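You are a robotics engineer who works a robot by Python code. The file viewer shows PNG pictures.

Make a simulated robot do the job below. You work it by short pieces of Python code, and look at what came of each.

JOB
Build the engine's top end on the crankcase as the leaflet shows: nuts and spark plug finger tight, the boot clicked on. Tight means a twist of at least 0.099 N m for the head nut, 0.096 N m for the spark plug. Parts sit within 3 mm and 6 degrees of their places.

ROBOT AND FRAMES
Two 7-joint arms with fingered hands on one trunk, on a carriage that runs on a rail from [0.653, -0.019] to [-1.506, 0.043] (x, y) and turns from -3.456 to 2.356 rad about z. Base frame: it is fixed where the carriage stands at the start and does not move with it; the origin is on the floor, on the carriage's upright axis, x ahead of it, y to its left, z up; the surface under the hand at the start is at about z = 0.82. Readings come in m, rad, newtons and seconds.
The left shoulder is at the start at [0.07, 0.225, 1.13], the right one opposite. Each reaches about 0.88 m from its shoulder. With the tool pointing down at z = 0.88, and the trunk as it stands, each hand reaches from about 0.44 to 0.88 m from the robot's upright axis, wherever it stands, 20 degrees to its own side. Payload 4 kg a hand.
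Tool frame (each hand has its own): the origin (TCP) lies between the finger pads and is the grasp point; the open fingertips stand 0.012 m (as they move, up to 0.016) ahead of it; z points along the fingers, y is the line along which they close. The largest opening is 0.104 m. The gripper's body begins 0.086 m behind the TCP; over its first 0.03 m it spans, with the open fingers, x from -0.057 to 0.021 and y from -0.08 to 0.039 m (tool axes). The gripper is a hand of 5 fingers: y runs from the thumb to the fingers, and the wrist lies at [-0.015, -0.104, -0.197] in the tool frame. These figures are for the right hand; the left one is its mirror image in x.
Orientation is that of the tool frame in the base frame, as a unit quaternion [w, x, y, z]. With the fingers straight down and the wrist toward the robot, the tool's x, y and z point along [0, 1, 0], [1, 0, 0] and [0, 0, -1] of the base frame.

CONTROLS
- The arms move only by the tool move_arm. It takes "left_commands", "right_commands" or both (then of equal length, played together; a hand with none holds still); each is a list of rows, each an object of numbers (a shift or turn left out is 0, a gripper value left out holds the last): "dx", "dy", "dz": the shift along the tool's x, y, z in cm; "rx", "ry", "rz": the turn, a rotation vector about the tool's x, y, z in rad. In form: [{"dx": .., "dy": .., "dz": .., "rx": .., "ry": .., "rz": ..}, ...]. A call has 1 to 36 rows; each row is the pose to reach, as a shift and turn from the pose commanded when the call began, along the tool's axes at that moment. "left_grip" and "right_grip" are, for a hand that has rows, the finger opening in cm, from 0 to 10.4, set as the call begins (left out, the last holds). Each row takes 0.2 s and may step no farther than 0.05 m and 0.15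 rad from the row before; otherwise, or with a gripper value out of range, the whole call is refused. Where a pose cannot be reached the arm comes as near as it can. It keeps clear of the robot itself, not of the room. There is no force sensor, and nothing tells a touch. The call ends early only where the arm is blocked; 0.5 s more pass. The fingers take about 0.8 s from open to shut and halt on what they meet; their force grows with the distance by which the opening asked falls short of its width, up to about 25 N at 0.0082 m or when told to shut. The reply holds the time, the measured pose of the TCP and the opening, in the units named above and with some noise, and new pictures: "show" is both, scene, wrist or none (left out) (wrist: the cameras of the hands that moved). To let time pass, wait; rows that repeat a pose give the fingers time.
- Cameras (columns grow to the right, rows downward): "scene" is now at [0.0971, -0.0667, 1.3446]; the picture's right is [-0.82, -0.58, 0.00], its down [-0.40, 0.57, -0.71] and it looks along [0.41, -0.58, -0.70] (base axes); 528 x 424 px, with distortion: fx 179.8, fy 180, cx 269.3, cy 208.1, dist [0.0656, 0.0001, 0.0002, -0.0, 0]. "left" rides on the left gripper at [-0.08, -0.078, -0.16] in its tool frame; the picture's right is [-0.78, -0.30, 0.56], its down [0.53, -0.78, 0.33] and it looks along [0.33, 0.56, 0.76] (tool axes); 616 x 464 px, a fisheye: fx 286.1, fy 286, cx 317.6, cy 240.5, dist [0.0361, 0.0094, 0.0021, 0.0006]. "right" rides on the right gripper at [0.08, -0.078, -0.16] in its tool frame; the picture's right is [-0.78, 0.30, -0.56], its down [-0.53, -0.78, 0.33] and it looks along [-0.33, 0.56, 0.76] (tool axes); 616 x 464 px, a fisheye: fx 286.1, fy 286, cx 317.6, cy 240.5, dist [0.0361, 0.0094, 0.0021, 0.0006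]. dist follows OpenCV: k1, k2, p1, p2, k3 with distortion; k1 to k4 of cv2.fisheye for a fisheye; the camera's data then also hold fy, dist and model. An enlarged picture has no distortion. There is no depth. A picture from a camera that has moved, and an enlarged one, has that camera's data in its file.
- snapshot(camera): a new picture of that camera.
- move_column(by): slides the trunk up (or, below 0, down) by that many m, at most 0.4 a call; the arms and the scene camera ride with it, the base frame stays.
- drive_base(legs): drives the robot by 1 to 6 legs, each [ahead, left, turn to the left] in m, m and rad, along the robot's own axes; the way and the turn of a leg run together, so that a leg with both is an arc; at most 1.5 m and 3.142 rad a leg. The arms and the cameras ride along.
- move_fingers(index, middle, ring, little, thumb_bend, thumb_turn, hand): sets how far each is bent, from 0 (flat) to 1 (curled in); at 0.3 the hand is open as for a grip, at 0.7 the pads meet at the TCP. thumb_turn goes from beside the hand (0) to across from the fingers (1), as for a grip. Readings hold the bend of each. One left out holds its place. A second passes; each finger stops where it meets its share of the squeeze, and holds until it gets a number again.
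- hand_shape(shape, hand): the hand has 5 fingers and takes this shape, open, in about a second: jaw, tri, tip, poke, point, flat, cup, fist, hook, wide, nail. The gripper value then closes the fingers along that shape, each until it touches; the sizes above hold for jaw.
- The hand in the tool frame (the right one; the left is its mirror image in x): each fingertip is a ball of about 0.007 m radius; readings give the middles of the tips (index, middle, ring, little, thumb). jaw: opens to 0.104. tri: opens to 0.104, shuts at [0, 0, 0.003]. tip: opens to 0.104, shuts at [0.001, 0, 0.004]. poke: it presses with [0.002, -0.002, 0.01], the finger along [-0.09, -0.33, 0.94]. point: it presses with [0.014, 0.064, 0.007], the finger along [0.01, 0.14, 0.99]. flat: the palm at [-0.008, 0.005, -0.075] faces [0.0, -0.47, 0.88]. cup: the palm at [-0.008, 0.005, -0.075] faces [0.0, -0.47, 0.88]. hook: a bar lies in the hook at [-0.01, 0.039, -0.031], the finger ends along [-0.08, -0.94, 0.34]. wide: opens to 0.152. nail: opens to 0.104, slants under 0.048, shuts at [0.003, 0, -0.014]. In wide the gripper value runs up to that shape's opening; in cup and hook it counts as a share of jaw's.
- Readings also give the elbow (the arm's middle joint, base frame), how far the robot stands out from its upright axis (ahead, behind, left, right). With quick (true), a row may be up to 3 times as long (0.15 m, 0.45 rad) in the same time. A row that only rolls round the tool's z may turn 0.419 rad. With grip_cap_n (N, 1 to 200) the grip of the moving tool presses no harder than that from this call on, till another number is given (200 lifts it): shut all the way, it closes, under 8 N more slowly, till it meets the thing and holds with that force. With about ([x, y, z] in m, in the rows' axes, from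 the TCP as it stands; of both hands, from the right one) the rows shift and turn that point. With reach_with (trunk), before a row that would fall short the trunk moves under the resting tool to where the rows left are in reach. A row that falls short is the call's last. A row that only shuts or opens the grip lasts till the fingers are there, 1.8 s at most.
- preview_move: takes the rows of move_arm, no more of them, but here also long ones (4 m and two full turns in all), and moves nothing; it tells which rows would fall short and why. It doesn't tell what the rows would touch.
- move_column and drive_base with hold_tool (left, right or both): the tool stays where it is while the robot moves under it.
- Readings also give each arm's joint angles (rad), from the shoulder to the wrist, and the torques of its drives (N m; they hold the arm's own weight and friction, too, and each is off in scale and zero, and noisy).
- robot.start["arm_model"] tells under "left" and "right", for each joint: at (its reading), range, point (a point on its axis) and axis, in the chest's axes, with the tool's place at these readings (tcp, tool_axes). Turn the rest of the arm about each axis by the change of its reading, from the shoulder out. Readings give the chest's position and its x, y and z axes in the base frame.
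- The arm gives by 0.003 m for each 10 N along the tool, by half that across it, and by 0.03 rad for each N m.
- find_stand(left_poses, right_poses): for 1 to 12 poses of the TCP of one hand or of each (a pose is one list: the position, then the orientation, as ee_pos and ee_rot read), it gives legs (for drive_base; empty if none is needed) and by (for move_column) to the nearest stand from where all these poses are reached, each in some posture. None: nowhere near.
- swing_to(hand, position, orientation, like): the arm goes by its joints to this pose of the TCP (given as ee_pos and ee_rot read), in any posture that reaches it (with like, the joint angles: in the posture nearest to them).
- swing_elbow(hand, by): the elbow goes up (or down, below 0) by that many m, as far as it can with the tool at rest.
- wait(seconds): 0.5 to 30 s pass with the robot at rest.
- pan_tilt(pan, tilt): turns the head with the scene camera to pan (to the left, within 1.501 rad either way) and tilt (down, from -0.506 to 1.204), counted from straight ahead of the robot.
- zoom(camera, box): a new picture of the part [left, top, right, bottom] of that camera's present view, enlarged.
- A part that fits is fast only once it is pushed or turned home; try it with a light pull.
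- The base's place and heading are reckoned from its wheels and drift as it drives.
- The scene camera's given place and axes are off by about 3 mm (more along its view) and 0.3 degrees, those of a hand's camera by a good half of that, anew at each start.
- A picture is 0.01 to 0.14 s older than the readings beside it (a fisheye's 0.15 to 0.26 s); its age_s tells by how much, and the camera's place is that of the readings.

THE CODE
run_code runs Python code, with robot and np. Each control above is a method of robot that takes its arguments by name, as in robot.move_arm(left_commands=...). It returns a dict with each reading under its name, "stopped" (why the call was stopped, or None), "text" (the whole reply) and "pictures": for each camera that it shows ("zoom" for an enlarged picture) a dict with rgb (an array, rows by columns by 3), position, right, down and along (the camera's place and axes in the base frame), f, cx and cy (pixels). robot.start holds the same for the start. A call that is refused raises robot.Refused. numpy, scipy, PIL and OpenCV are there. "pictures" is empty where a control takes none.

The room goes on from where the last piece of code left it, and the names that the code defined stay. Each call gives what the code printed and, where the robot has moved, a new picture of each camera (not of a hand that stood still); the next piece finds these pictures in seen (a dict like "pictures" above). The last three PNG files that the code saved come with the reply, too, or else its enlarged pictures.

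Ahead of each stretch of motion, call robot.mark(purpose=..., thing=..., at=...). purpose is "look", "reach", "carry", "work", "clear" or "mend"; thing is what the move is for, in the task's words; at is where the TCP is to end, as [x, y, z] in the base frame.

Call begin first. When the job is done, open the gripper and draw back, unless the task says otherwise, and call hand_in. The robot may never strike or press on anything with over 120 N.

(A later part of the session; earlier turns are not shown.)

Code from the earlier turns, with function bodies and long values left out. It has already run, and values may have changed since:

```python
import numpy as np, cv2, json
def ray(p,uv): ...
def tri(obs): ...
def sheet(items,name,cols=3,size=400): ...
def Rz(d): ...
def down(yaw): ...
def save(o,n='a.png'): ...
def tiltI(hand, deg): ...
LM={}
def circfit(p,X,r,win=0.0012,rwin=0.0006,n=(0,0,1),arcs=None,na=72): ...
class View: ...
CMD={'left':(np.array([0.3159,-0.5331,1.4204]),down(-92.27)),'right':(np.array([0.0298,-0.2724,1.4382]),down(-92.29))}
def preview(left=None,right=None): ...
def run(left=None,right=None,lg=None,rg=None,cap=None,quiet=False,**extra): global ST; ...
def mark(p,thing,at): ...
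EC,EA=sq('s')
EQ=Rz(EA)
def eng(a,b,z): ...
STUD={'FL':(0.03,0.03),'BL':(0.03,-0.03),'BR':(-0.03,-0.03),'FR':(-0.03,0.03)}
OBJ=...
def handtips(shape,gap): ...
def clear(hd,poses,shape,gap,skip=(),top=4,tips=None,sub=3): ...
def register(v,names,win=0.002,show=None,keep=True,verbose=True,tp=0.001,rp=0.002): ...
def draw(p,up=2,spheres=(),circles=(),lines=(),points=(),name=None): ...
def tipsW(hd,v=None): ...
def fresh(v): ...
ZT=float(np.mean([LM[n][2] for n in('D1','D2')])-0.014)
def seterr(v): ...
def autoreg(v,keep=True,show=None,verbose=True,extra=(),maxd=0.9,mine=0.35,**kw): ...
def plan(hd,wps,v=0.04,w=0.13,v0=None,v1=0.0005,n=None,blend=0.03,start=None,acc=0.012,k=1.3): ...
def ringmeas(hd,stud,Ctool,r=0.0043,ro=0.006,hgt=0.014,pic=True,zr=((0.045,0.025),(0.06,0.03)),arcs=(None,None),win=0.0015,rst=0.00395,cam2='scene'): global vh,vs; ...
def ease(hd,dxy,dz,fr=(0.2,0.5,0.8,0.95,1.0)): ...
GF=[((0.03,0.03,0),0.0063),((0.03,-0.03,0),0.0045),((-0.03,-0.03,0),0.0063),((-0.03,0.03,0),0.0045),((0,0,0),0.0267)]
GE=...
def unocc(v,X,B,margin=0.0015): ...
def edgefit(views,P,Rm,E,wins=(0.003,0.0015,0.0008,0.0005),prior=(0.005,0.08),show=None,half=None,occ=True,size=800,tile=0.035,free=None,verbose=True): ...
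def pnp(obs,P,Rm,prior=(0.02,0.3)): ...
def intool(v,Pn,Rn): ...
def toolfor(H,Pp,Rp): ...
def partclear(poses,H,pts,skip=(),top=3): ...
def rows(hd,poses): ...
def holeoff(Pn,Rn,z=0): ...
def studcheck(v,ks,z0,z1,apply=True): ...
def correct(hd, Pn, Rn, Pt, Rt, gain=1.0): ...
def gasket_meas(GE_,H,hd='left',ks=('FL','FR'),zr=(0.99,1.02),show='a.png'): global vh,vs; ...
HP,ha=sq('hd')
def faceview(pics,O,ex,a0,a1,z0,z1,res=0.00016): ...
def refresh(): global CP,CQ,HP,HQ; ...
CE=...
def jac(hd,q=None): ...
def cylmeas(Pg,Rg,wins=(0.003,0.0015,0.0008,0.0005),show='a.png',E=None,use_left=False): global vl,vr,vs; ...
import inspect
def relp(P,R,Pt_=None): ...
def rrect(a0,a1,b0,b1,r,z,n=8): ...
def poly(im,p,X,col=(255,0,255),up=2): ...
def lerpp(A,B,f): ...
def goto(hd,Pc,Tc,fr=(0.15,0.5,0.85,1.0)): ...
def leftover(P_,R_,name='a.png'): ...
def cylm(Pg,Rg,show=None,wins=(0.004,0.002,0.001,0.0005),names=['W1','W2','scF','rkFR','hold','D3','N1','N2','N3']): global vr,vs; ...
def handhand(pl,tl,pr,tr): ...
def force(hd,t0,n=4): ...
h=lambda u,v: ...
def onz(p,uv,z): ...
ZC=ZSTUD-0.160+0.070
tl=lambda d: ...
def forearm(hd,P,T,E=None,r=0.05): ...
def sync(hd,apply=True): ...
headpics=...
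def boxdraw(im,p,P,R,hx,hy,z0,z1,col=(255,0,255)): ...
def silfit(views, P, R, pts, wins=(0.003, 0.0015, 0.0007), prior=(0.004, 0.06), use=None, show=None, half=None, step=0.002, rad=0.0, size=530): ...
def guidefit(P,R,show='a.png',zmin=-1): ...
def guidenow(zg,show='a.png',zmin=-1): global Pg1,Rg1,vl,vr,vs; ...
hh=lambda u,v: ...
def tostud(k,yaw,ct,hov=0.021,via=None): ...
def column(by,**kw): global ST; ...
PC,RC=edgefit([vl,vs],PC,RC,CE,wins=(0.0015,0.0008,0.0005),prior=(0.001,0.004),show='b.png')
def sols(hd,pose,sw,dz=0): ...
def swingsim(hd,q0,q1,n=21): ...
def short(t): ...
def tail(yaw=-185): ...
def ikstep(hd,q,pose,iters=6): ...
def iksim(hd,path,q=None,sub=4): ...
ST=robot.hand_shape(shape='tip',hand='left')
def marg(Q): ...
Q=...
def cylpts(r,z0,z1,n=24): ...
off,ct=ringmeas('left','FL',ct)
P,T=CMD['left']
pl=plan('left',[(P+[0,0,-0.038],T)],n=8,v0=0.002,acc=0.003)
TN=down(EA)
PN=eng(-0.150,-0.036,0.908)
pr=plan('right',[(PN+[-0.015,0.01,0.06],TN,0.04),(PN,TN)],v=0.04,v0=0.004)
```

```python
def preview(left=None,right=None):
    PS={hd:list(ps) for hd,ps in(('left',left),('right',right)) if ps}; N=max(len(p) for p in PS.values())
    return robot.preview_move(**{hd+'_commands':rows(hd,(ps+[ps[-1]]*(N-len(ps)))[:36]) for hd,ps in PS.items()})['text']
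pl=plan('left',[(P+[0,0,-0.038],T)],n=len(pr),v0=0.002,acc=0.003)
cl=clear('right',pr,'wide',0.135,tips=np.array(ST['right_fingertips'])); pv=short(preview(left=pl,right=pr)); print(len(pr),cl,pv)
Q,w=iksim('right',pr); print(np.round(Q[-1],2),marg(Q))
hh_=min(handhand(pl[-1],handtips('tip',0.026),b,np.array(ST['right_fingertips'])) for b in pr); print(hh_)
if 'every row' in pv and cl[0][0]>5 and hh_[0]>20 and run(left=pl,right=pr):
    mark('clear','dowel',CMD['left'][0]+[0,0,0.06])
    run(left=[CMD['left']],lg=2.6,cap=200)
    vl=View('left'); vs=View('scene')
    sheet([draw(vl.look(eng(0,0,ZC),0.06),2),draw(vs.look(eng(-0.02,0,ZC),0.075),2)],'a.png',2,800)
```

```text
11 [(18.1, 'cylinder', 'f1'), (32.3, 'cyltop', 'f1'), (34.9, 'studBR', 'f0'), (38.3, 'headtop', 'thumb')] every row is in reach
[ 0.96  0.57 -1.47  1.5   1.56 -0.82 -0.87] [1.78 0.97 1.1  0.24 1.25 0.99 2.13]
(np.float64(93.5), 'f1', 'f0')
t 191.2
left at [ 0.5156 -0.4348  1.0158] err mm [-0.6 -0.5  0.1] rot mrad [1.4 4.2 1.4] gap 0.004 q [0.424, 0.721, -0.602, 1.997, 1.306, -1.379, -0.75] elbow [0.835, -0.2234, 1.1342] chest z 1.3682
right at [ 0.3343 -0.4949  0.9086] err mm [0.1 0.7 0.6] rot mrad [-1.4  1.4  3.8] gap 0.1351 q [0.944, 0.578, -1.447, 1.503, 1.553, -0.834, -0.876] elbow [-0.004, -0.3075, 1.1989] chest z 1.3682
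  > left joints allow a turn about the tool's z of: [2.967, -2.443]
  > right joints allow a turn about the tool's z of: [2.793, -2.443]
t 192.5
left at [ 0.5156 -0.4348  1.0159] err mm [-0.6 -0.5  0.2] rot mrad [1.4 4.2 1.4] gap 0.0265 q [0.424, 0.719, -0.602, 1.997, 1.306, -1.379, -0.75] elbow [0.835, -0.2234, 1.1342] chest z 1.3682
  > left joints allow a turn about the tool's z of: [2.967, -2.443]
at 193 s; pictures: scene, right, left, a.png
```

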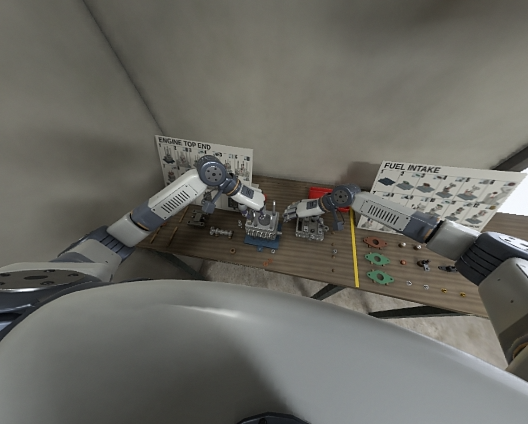

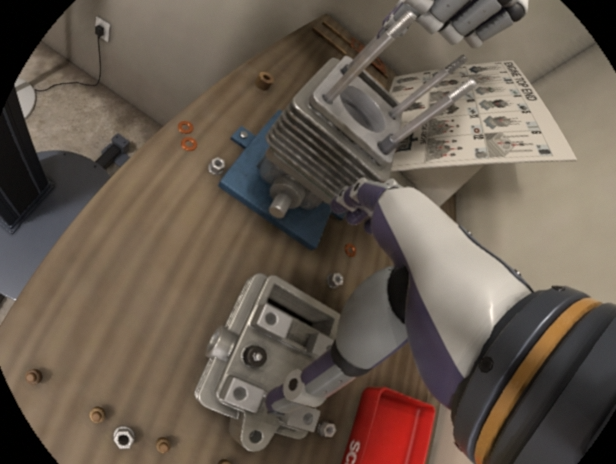

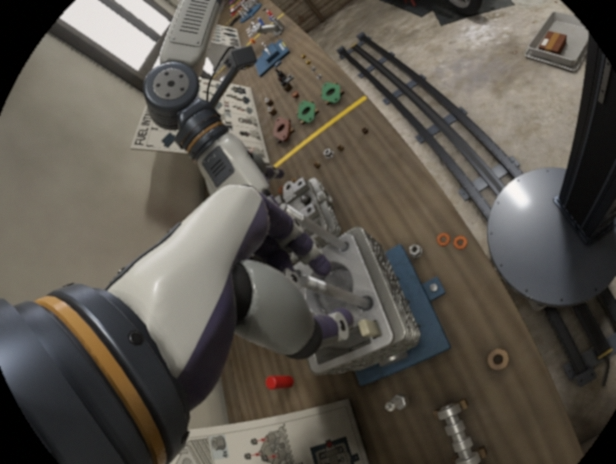

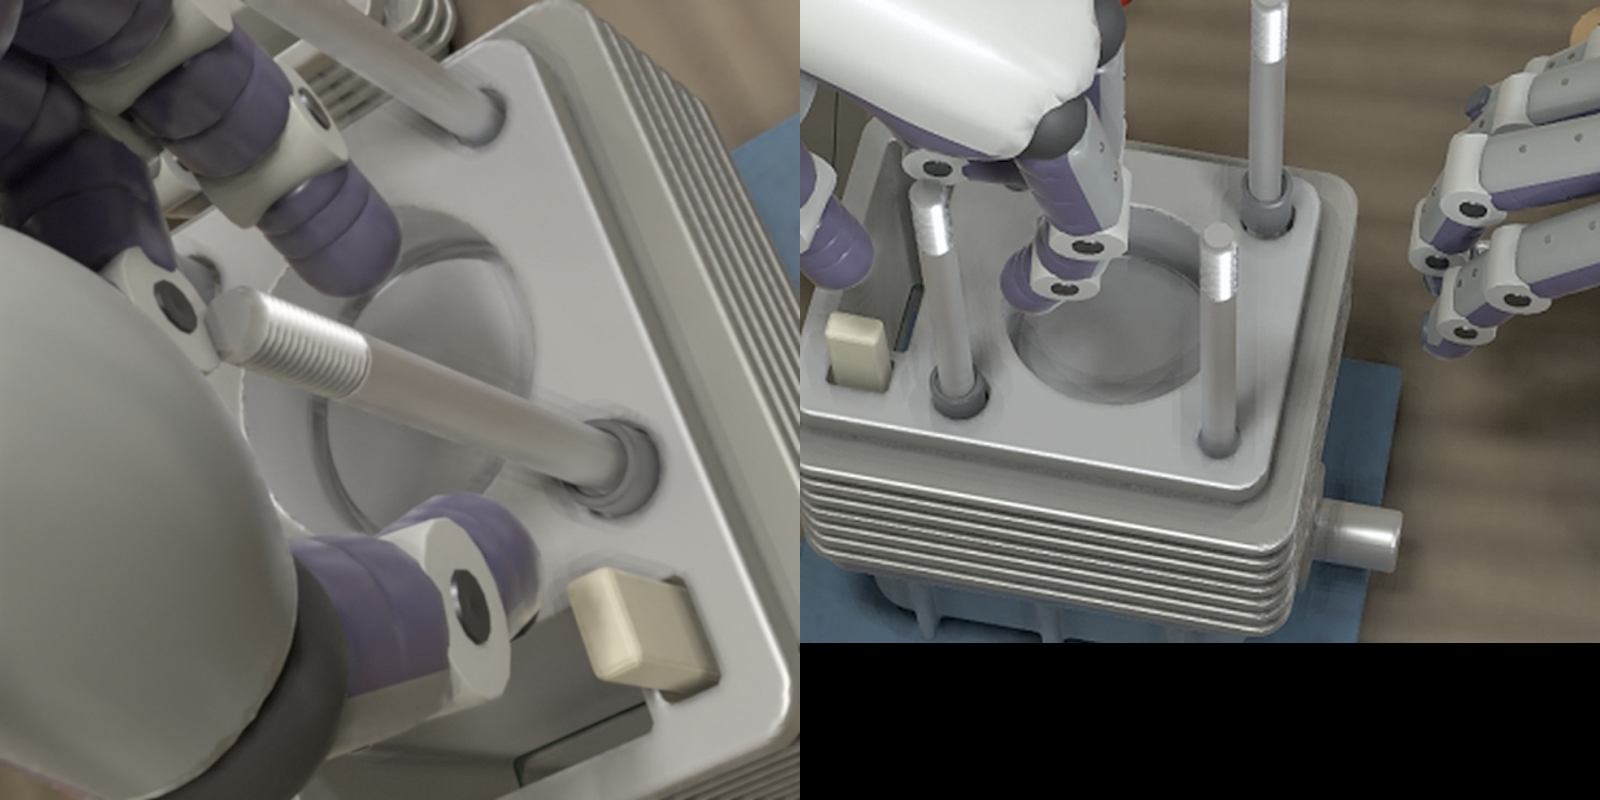

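```python
autoreg(vs,keep=False,verbose=False)
p=vs.look(eng(-0.02,0,ZC),0.075); sc=800/p['rgb'].shape[1]
def ony(p,uv,b):
    d=ray(p,uv); o=np.array(p['position']); n=EQ[:,1]; X=o+d*((eng(0,b,0)-o)@n)/(d@n); return np.round(np.r_[(EQ.T@(X-eng(0,0,0)))[:2]*1000,X[2]],4)
print(np.round((tipsW('right')-eng(0,0,0))@EQ*1000,1))
print('mid DIP',ony(p,hh(1412-800,248),-0.046),'index DIP',ony(p,hh(1436-800,318),-0.029),'index tip',ony(p,hh(1421-800,325),-0.029))
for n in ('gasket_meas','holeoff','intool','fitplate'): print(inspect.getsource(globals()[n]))
print(len(GE),np.round(np.array([e[0] for e in GE]).min(0),4),np.round(np.array([e[0] for e in GE]).max(0),4)); print(GF if not hasattr(GF,'__len__') or len(GF)<12 else len(GF)); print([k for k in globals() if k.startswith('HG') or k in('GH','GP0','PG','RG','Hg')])
```

```text
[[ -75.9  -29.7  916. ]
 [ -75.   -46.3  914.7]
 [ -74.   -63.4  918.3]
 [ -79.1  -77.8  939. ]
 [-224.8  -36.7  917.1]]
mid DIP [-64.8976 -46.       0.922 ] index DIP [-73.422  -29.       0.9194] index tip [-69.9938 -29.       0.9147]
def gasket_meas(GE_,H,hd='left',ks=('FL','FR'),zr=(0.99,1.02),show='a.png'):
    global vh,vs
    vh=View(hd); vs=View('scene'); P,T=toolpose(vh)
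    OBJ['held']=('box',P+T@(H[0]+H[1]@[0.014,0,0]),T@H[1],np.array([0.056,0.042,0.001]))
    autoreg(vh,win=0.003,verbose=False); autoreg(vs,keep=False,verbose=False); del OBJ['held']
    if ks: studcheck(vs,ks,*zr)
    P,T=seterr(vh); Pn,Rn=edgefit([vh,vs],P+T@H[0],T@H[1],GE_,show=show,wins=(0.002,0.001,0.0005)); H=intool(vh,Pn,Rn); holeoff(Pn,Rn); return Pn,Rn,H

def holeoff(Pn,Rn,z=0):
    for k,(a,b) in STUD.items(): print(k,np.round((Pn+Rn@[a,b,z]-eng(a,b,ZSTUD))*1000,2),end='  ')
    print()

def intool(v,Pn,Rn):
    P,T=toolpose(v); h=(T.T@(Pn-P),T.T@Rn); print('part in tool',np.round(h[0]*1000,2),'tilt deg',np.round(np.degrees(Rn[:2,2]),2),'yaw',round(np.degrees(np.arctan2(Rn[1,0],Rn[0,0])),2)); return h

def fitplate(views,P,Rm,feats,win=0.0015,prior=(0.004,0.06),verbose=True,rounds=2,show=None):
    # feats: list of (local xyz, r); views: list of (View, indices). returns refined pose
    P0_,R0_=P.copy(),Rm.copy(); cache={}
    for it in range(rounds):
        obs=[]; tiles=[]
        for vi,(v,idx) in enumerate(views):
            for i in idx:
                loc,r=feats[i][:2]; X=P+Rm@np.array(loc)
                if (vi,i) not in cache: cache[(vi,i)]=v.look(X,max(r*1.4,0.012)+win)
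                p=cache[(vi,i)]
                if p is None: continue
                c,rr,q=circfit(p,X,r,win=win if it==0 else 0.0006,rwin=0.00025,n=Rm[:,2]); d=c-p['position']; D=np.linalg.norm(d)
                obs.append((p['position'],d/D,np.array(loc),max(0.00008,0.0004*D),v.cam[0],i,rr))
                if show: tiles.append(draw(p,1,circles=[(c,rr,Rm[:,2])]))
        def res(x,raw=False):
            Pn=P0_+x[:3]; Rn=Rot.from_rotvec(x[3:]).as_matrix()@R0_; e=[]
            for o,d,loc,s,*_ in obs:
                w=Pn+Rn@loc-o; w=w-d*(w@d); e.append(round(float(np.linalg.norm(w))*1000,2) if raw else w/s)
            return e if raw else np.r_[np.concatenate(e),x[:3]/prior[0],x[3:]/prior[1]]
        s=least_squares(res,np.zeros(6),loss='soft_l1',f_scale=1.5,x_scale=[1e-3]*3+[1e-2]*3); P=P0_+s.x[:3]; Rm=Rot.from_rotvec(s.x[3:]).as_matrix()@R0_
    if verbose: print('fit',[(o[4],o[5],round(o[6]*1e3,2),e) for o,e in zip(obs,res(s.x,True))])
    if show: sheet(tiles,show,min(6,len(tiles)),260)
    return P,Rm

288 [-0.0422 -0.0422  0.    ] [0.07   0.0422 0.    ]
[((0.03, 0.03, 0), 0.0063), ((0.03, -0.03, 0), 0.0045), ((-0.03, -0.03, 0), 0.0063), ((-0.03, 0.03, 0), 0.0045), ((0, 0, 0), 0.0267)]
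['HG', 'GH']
at 193 s; pictures: 2805_zoom.png, 2806_zoom.png, 2807_zoom.png
```

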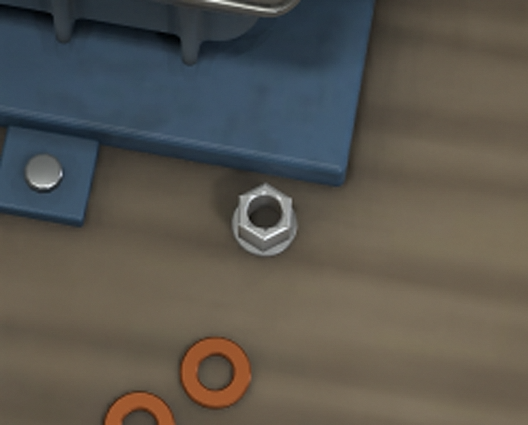

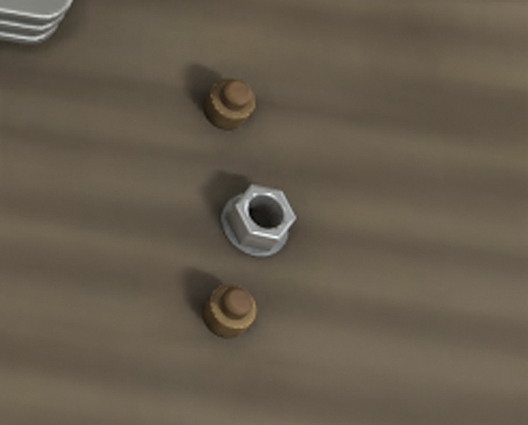

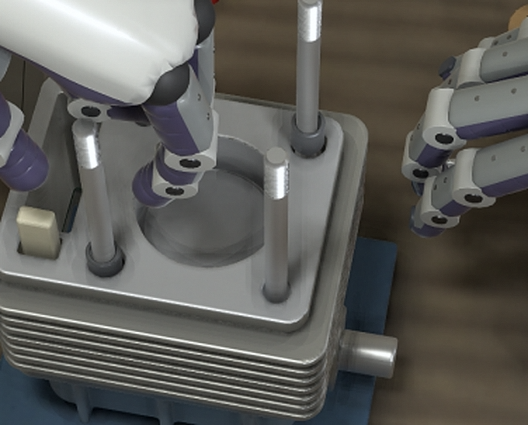

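```python
bd=LM['oB']-LM['oA']; bd/=np.linalg.norm(bd); ad=np.cross(bd,[0,0,1.]); ad/=np.linalg.norm(ad); RO=np.c_[ad,bd,np.cross(ad,bd)]; PO=(LM['oA']+LM['oB'])/2+0.03*ad
print(PO,RO,OBJ['wall'])
NT=np.array([[.002,.02,-.015],[-.009,-.003,-.05],[-.025,-.007,-.056],[-.036,-.008,-.061],[.002,-.02,-.015]])
for nm,a,b,yaw in (('A',-0.0344,0,-84.4),('C',0.0365,0,-84.4),('B',0.006,0.034,5.6)):
    X=PO+RO@[a,b,0]
    for lean in ((7,0,-7,-14) if nm!='B' else (0,)):
        Tq=down(yaw)@tiltI('left',lean); Pq=X+[0,0,0.004]-Tq@[-0.002,0,-0.015]
        print(nm,lean,np.round(Pq,3),clear('left',[(Pq,Tq)],'nail',0.026,tips=NT,top=4),[s[:2] for s in sols('left',(Pq,Tq),55)[:1]])
```

```text
[ 0.991  -0.4959  0.8253] [[-0.0983 -0.9876  0.1225]
 [ 0.9952 -0.0976  0.0121]
 [ 0.      0.1231  0.9924]] ('box', array([ 1.5568, -0.464 ,  1.5   ]), array([[ 0.9996,  0.0279,  0.    ],
       [-0.0279,  0.9996, -0.    ],
       [-0.    ,  0.    ,  1.    ]]), array([0.5, 2. , 1.5]))
A 7 [ 0.995 -0.53   0.814] [(-15.4, 'wall', 'wrist'), (3.2, 'table', 'f0'), (3.9, 'leaflet', 'f0'), (23.2, 'bat3', 'thumb')] [(array([ 0.26,  0.77, -0.01,  0.7 ,  1.38, -0.72, -0.76]), 0.67)]
A 0 [ 0.996 -0.53   0.814] [(-1.4, 'wall', 'palm'), (3.2, 'table', 'f0'), (3.4, 'leaflet', 'f0'), (23.2, 'bat3', 'thumb')] [(array([ 0.19,  0.75,  0.01,  0.84,  1.16, -0.66, -0.6 ]), 0.81)]
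A -7 [ 0.998 -0.53   0.815] [(2.6, 'leaflet', 'f0'), (3.2, 'table', 'f0'), (7.0, 'wall', 'palm'), (22.6, 'bat3', 'thumb')] [(array([ 0.15,  0.74,  0.02,  0.94,  0.92, -0.62, -0.44]), 0.91)]
A -14 [ 1.    -0.53   0.815] [(1.7, 'leaflet', 'f0'), (3.2, 'table', 'f0'), (15.5, 'wall', 'f3'), (21.7, 'bat3', 'thumb')] [(array([ 0.12,  0.72,  0.  ,  1.02,  0.67, -0.6 , -0.27]), 0.98)]
C 7 [ 0.988 -0.46   0.814] [(-6.4, 'wall', 'wrist'), (3.2, 'table', 'f0'), (14.3, 'bat3', 'thumb'), (61.1, 'leaflet', 'f0')] [(array([-0.07,  0.72,  0.28,  1.03,  1.26, -0.78, -0.68]), 0.99)]
C 0 [ 0.989 -0.459  0.814] [(3.2, 'table', 'f0'), (7.5, 'wall', 'palm'), (14.3, 'bat3', 'thumb'), (60.6, 'leaflet', 'f0')] [(array([-0.12,  0.7 ,  0.28,  1.13,  1.07, -0.72, -0.56]), 1.04)]
C -7 [ 0.991 -0.459  0.815] [(3.2, 'table', 'f0'), (14.0, 'bat3', 'thumb'), (15.9, 'wall', 'palm'), (60.0, 'leaflet', 'f0')] [(array([-0.14,  0.68,  0.27,  1.21,  0.86, -0.67, -0.43]), 1.01)]
C -14 [ 0.993 -0.459  0.815] [(3.2, 'table', 'f0'), (13.4, 'bat3', 'thumb'), (24.5, 'wall', 'f3'), (59.1, 'leaflet', 'f0')] [(array([-0.16,  0.66,  0.24,  1.27,  0.63, -0.64, -0.28]), 0.99)]
B 0 [ 0.957 -0.491  0.818] [(7.4, 'table', 'f0'), (8.3, 'bat3', 'f0'), (38.8, 'bat2', 'thumb'), (40.8, 'wall', 'f0')] [(array([ 0.24,  0.67, -0.27,  1.14,  0.08, -1.4 ,  1.78]), 0.61)]
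at 193 s; pictures: none, as the robot has not moved
```

```python
TB=RO@down(-90); XB=PO+RO@[0.005,0.0342,0]; PB=XB+RO[:,2]*0.004-TB@[-0.002,0,-0.015]
P,T=CMD['left']; HB=PB+[-0.004,0,0.055]
pl=plan('left',[(P+[0,0,0.06],down(-172),0.03),(np.array([0.70,-0.44,1.07]),down(-100),0.1),(HB+[-0.03,0.005,0.04],RO@down(-105),0.04),(HB,TB)],v=0.045,w=0.145,v0=0.004)
Q,w=iksim('left',pl); print(len(pl),w,np.round(Q[-1],2),marg(Q),clear('left',pl,'tip',0.026))
P,T=CMD['right']; PN2=P+EQ@[0.0135,0.010,0]
pr=plan('right',[(PN2,T)],n=6,v0=0.001); pv=short(preview(left=pl,right=pr)); print(pv)
def holes(v):
    out={}
    for k,r_ in (('FL',0.0065),('BL',0.00465),('FR',0.00465),('BR',0.0065)):
        S=eng(*STUD[k],ZC); p=v.look(S,0.012); c,r,q=circfit(p,S+[-0.0005,0,0],r_,win=0.001,rwin=0.0002); out[k]=np.round(EQ.T@(c-S)*1000,2)[:2].tolist()
    return out
if 'every row' in pv:
    mark('reach','head gasket',PB)
    run(left=pl,right=pr)
    vs=View('scene'); autoreg(vs,keep=False,verbose=False); print(holes(vs),ST['right_joint torques'],ST['right_fingertips'])
    PC,RC=edgefit([vs],PC,RC,CE,wins=(0.001,0.0005),prior=((0.001,0.001,0.0001),(0.0005,0.0005,0.01))); print(relp(PC,RC))
    save(draw(vs.look(eng(-0.03,-0.01,ZC),0.05),2),'a.png')
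```

```text
28 0.0 [ 0.19  0.56  0.11  1.31 -0.   -1.55  1.48] [0.91 0.96 1.97 0.19 1.56 0.45 1.52] [(7.6, 'studFL', 'f0'), (18.1, 'studFR', 'f0'), (29.4, 'studBL', 'f3'), (34.9, 'bat3', 'f0')]
every row is in reach
t 198.6
left at [ 0.9504 -0.4924  0.8731] err mm [-0.8 -0.  -0.5] rot mrad [1.7 2.7 0.6] gap 0.0258 q [0.197, 0.534, 0.141, 1.316, -0.031, -1.553, 1.454] elbow [0.7956, -0.1715, 1.0869] chest z 1.3678
right at [ 0.3482 -0.4846  0.9085] err mm [0.2 1.3 0.5] rot mrad [-1.4  1.4  3.8] gap 0.1351 q [0.955, 0.562, -1.48, 1.531, 1.52, -0.81, -0.815] elbow [-0.0001, -0.3112, 1.1976] chest z 1.3678
  > left joints allow a turn about the tool's z of: [2.793, -1.222]
  > right joints allow a turn about the tool's z of: [2.618, -2.443]
{'FL': [0.46, -0.46], 'BL': [0.38, -0.33], 'FR': [0.36, -0.33], 'BR': [0.51, -0.66]} [17.34, 0.91, 5.02, 3.07, 0.37, 0.46, 0.08] [[0.0055, 0.0741, -0.0074], [-0.0109, 0.0737, -0.0061], [-0.0283, 0.0758, -0.0097], [-0.0427, 0.0707, -0.0303], [-0.001, -0.0749, -0.0083]]
edges [('scene', 163, 0.108)]
(array([   0.06,   -0.44, -159.61]), array([-0.28,  0.03, -0.12]))
at 199 s; pictures: scene, right, left, a.png
```

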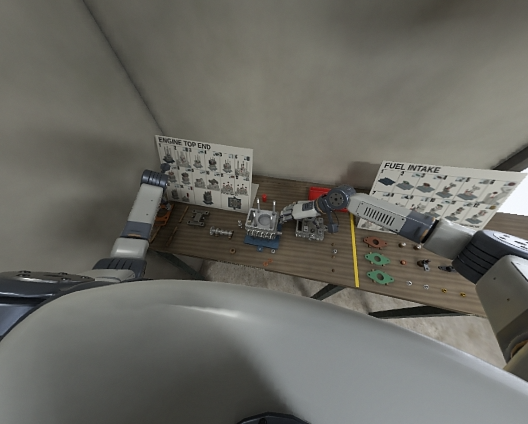

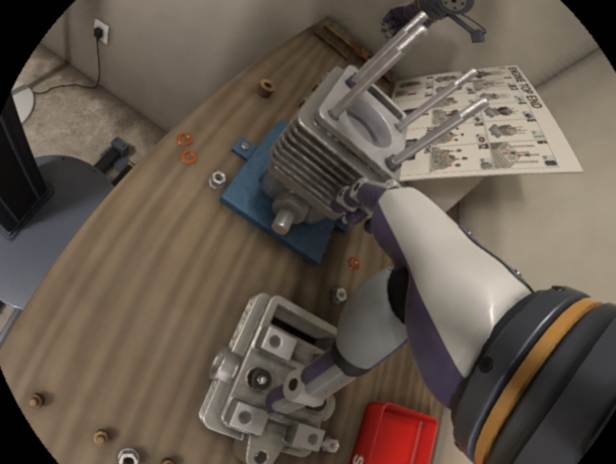

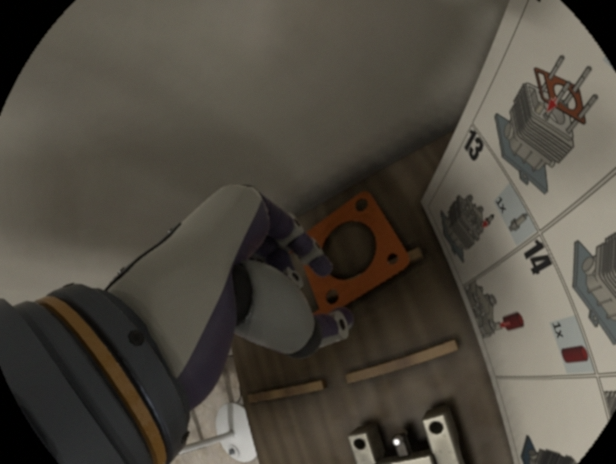

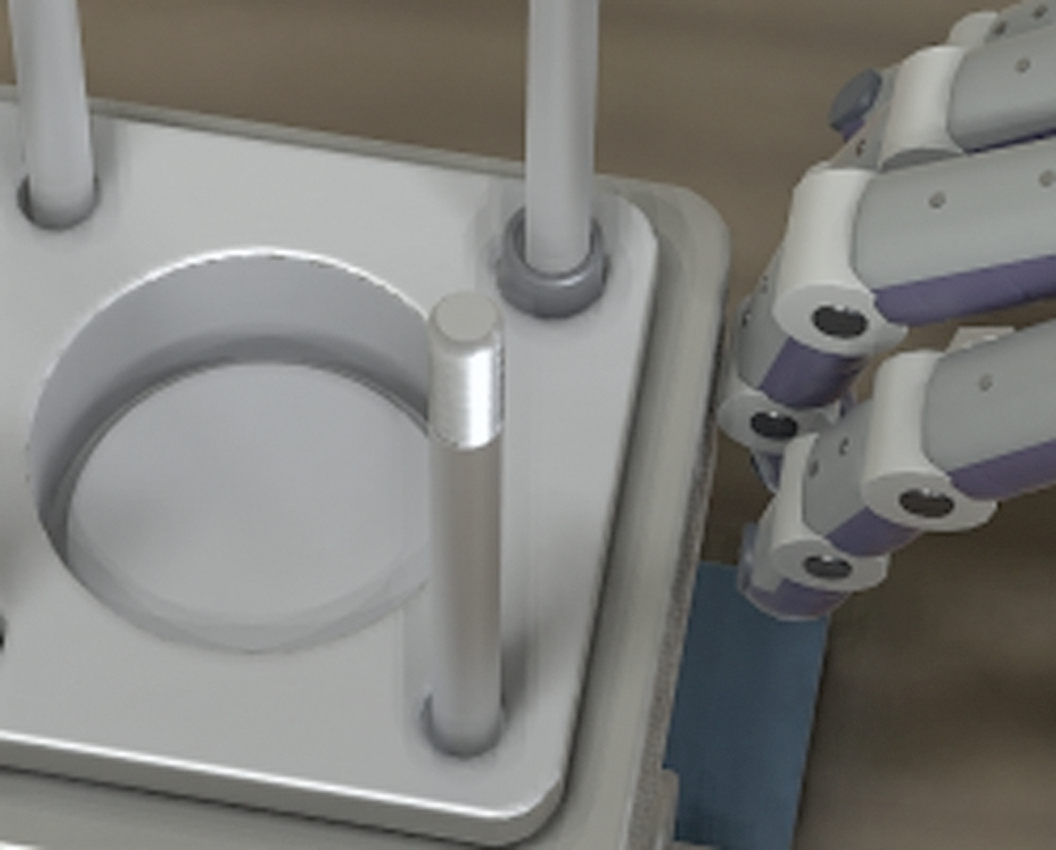

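```python
vr=View('right'); autoreg(vr,keep=False,win=0.004)
print(HP); HA=-1.63; HQ=Rz(HA); H0=np.r_[HP[:2],ZT]
hw=lambda a,b,z:H0+HQ@np.array([a,b,z])
pr_=vr.look(hw(-0.01,0.03,0.025),0.065); ps_=vs.look(hw(0,0.0,0.025),0.085)
save(draw(pr_,2),'a.png'); save(draw(ps_,2),'b.png')
```

```text
right reg [-0.09  0.11 -0.37  1.44 -1.    0.11] {'W1': 0.32, 'W2': 0.25, 'W3': 0.27, 'scF': 0.06, 'hdFL': 0.16, 'hdBR': 0.1, 'hdFR': 0.11, 'rkFL': 0.63, 'rkBL': 0.43, 'hold': 0.3, 'N1': 0.15, 'N2': 0.18, 'N3': 0.2}
[ 0.2833 -0.5177  0.8713]
at 199 s; pictures: a.png, b.png
```

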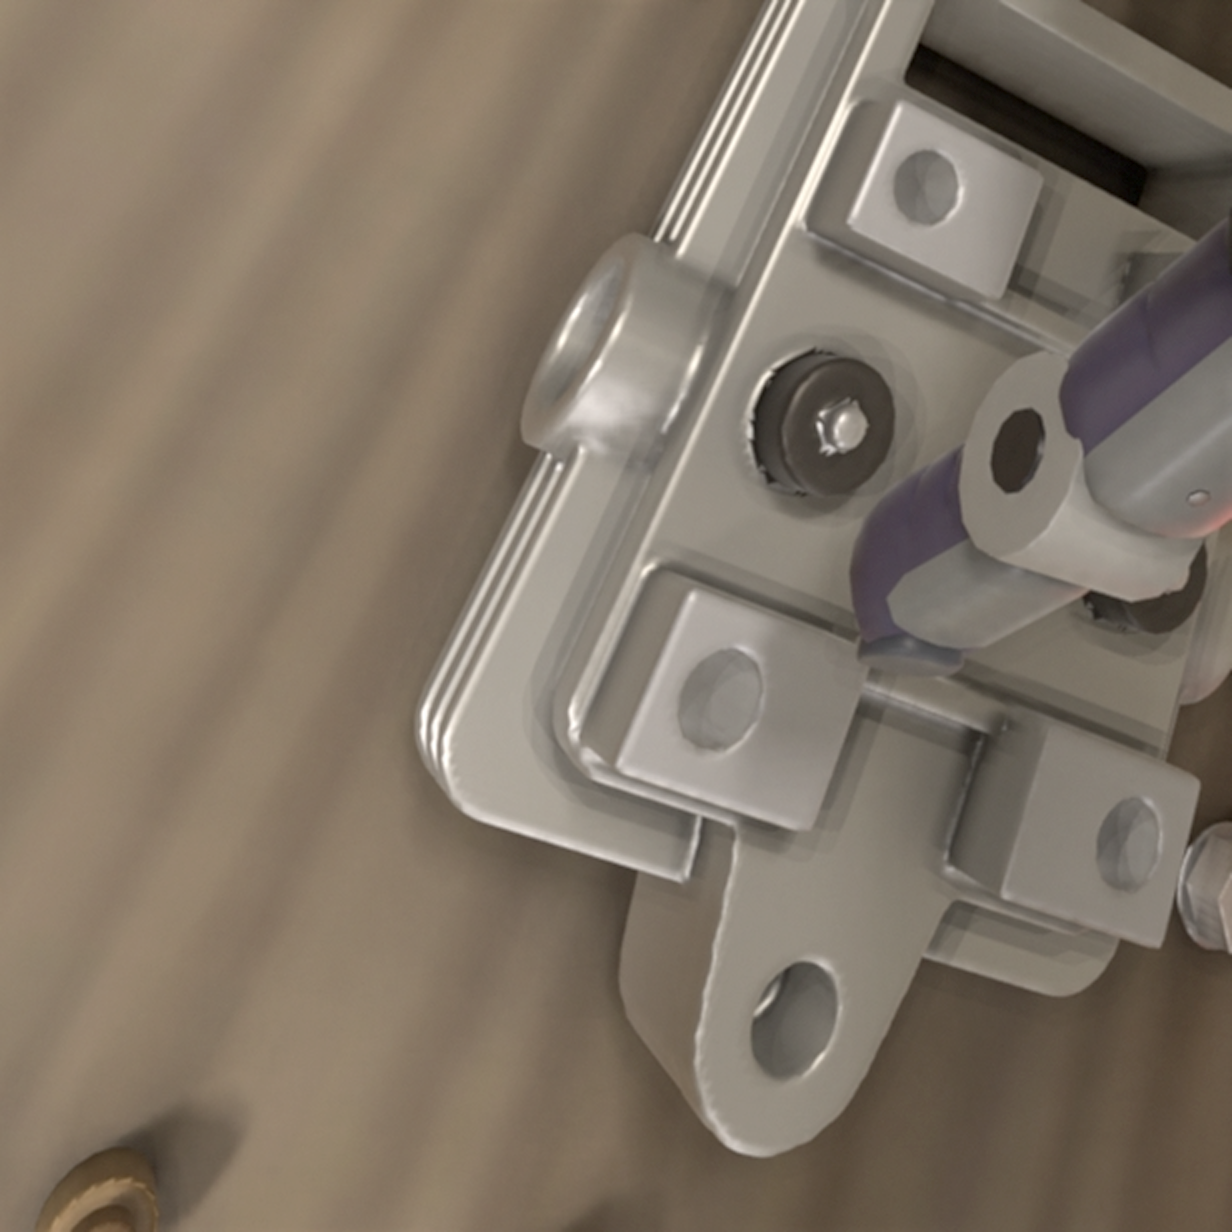

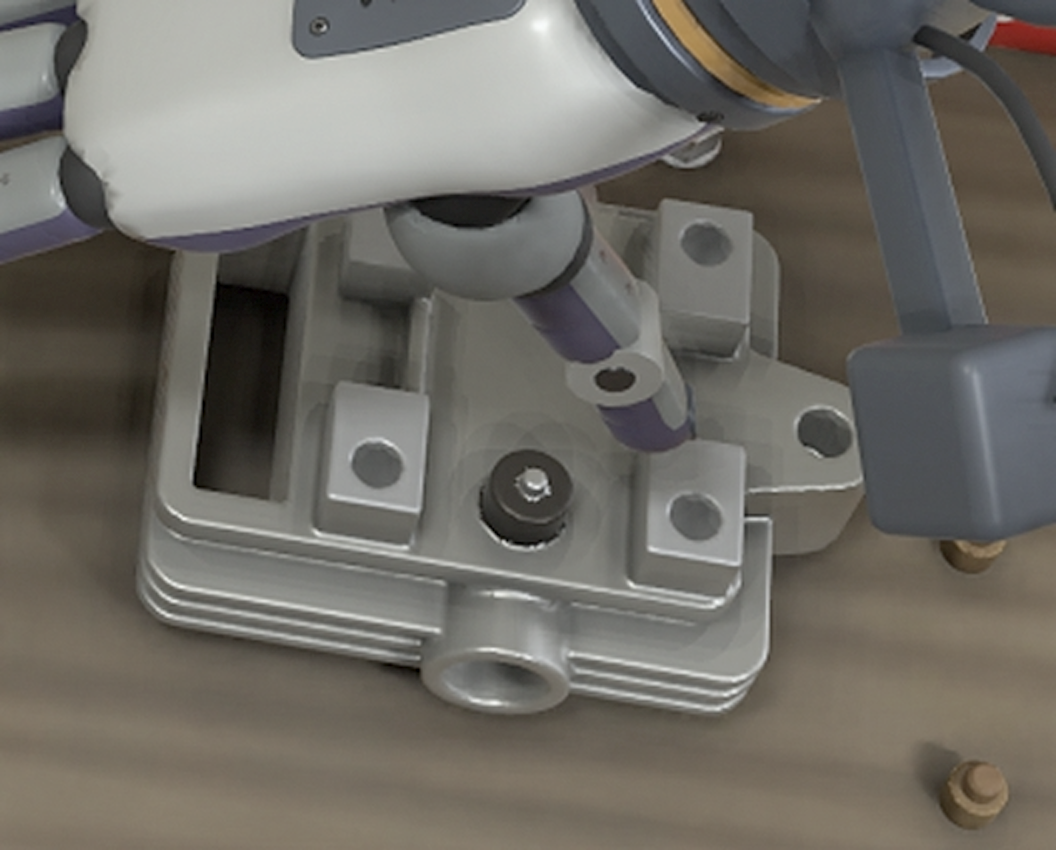

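```python
loc=lambda X: np.round(HQ.T@(X-H0)*1000,1)
X,e=tri([(pr_,h(577,340)),(ps_,h(495,682))]); print('port centre',loc(X),e)
for nm,uv in (('port L',(420,672)),('port R',(570,690)),('inner L',(442,675)),('inner R',(549,688))):
    d=ray(ps_,h(*uv)); o=np.array(ps_['position']); n=HQ[:,1]; print(nm,loc(o+d*((X-o)@n)/(d@n)))
print('boss tip',loc(onz(pr_,h(757,1157),ZT+0.038)),'boss side',loc(onz(pr_,h(697,1060),ZT+0.038)),loc(onz(pr_,h(735,830),ZT+0.038)))
def headover(p,P=None,R=None,up=2):
    P=H0 if P is None else P; R=HQ if R is None else R; im=draw(p,up); W=lambda X:P+np.array(X)@R.T
    poly(im,p,W(rrect(-.042,.070,-.042,.042,.006,.038)),up=up); poly(im,p,W(rrect(-.042,.070,-.042,.042,.006,.031)),up=up)
    for z in (0.026,0.011): poly(im,p,W(rrect(-.05,.069,-.05,.05,.008,z)),(0,255,0),up=up)
    t=np.linspace(0,2*np.pi,40)
    for r in (0.0135,0.0095): poly(im,p,W(np.c_[r*np.cos(t),0*t+0.057,0.02+r*np.sin(t)]),(0,255,255),up=up)
    for z in (0.038,0.012): poly(im,p,W(np.c_[-0.057+0.010*np.cos(t),0.010*np.sin(t),0*t+z]),(255,255,0),up=up)
    return im
sheet([headover(pr_),headover(ps_)],'a.png',2,900); save(headover(headpics[0]),'b.png')
```

```text
port centre [-0.5 54.9 17.5] [0.34, 0.34]
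port L [14.  54.9 16.9]
port R [-14.2  54.9  20.3]
inner L [ 9.8 54.9 17.2]
inner R [-10.3  54.9  19.6]
boss tip [-69.   -1.3  38. ] boss side [-62.5  10.1  38. ] [-42.3  15.9  38. ]
at 199 s; pictures: a.png, b.png
```

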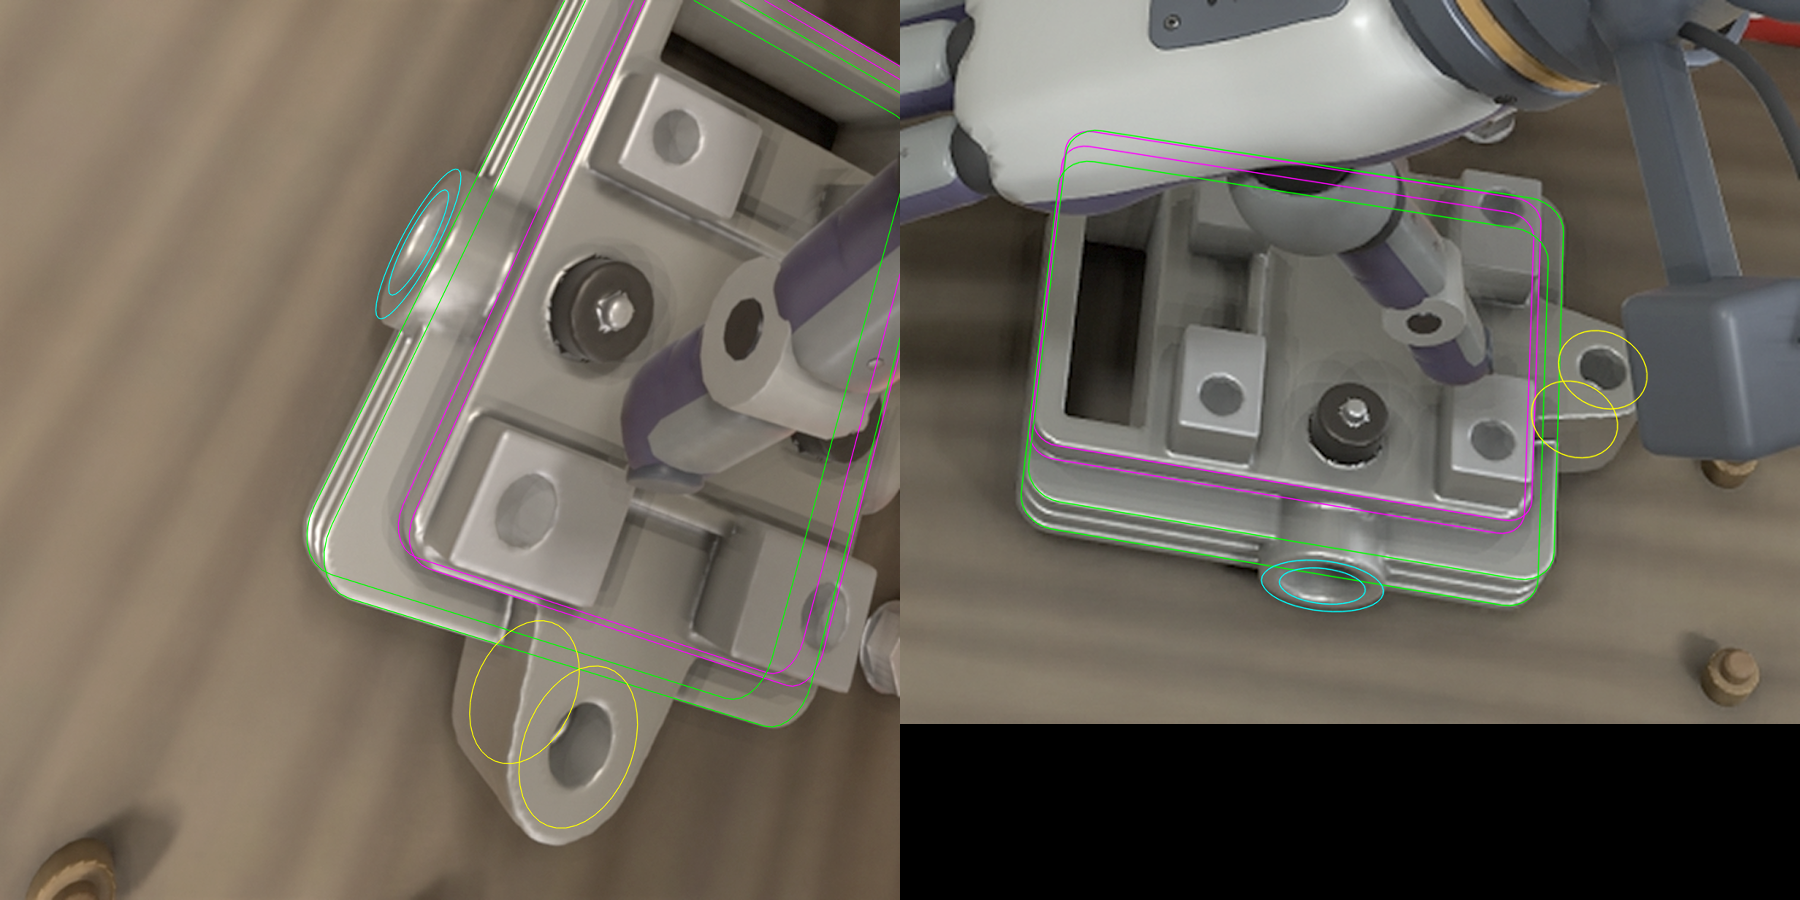

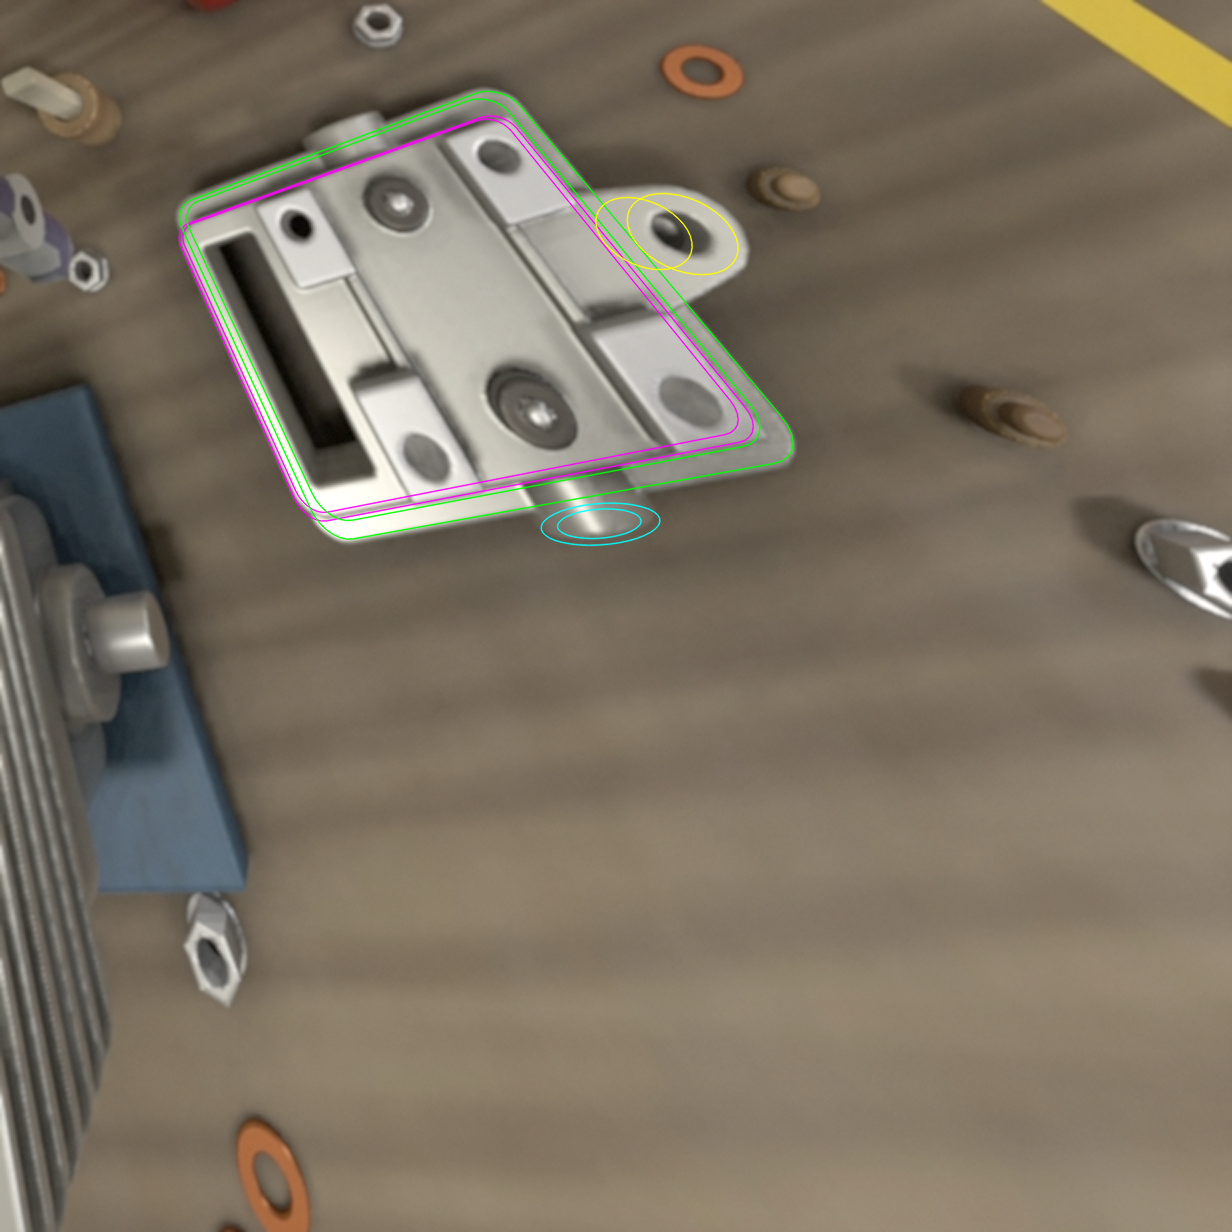

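```python
print(clear('left',[CMD['left']],'nail',0.104))
ST=robot.hand_shape(shape='nail',hand='left'); print(ST['left_fingertips'])
vl=View('left'); register(vl,['rkFL','rkBL'],keep=False,win=0.003,tp=0.001,rp=0.002); seterr(vl)
vs=View('scene'); autoreg(vs,keep=False,verbose=False)
PO,RO=edgefit([vl],PO,RO,GE,wins=(0.003,0.0015,0.0008,0.0005),prior=(0.003,0.05),show='a.png',size=1000); print(PO,RO,intool(vl,PO,RO)[0])
print('edge heights',[round((PO+RO@[a,b,0])[2]-ZT,4) for a,b in ((-0.04,-0.042),(0.068,-0.042),(-0.04,0.042),(0.068,0.042))])
```

```text
[(37.2, 'table', 'f0'), (39.7, 'wall', 'f0'), (43.8, 'bat2', 'thumb'), (48.2, 'rocker', 'thumb')]
[[0.0004, 0.058, 0.0033], [0.0079, -0.0026, -0.0475], [0.0241, -0.0064, -0.056], [0.0373, -0.0086, -0.0629], [0.0002, -0.0578, 0.0017]]
left reg [ 0.7  -0.19 -1.02 -0.11 -0.75  1.61] {'rkFL': 0.1, 'rkBL': 0.11}
left true [ 0.9508 -0.491   0.8732] err mm [-0.43  1.36 -0.34] rot [-0.9  0.   2.2]
edges [('left', 222, 0.059)]
part in tool [-9.89 44.19 42.2 ] tilt deg [ 6.35 -0.18] yaw 97.22
[ 0.9902 -0.497   0.8259] [[-0.1257 -0.9859  0.1108]
 [ 0.9919 -0.1268 -0.0031]
 [ 0.0171  0.1095  0.9938]] [-0.0099  0.0442  0.0422]
edge heights [np.float64(0.0015), np.float64(0.0034), np.float64(0.0107), np.float64(0.0126)]
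at 201 s; pictures: scene, left, a.png
```

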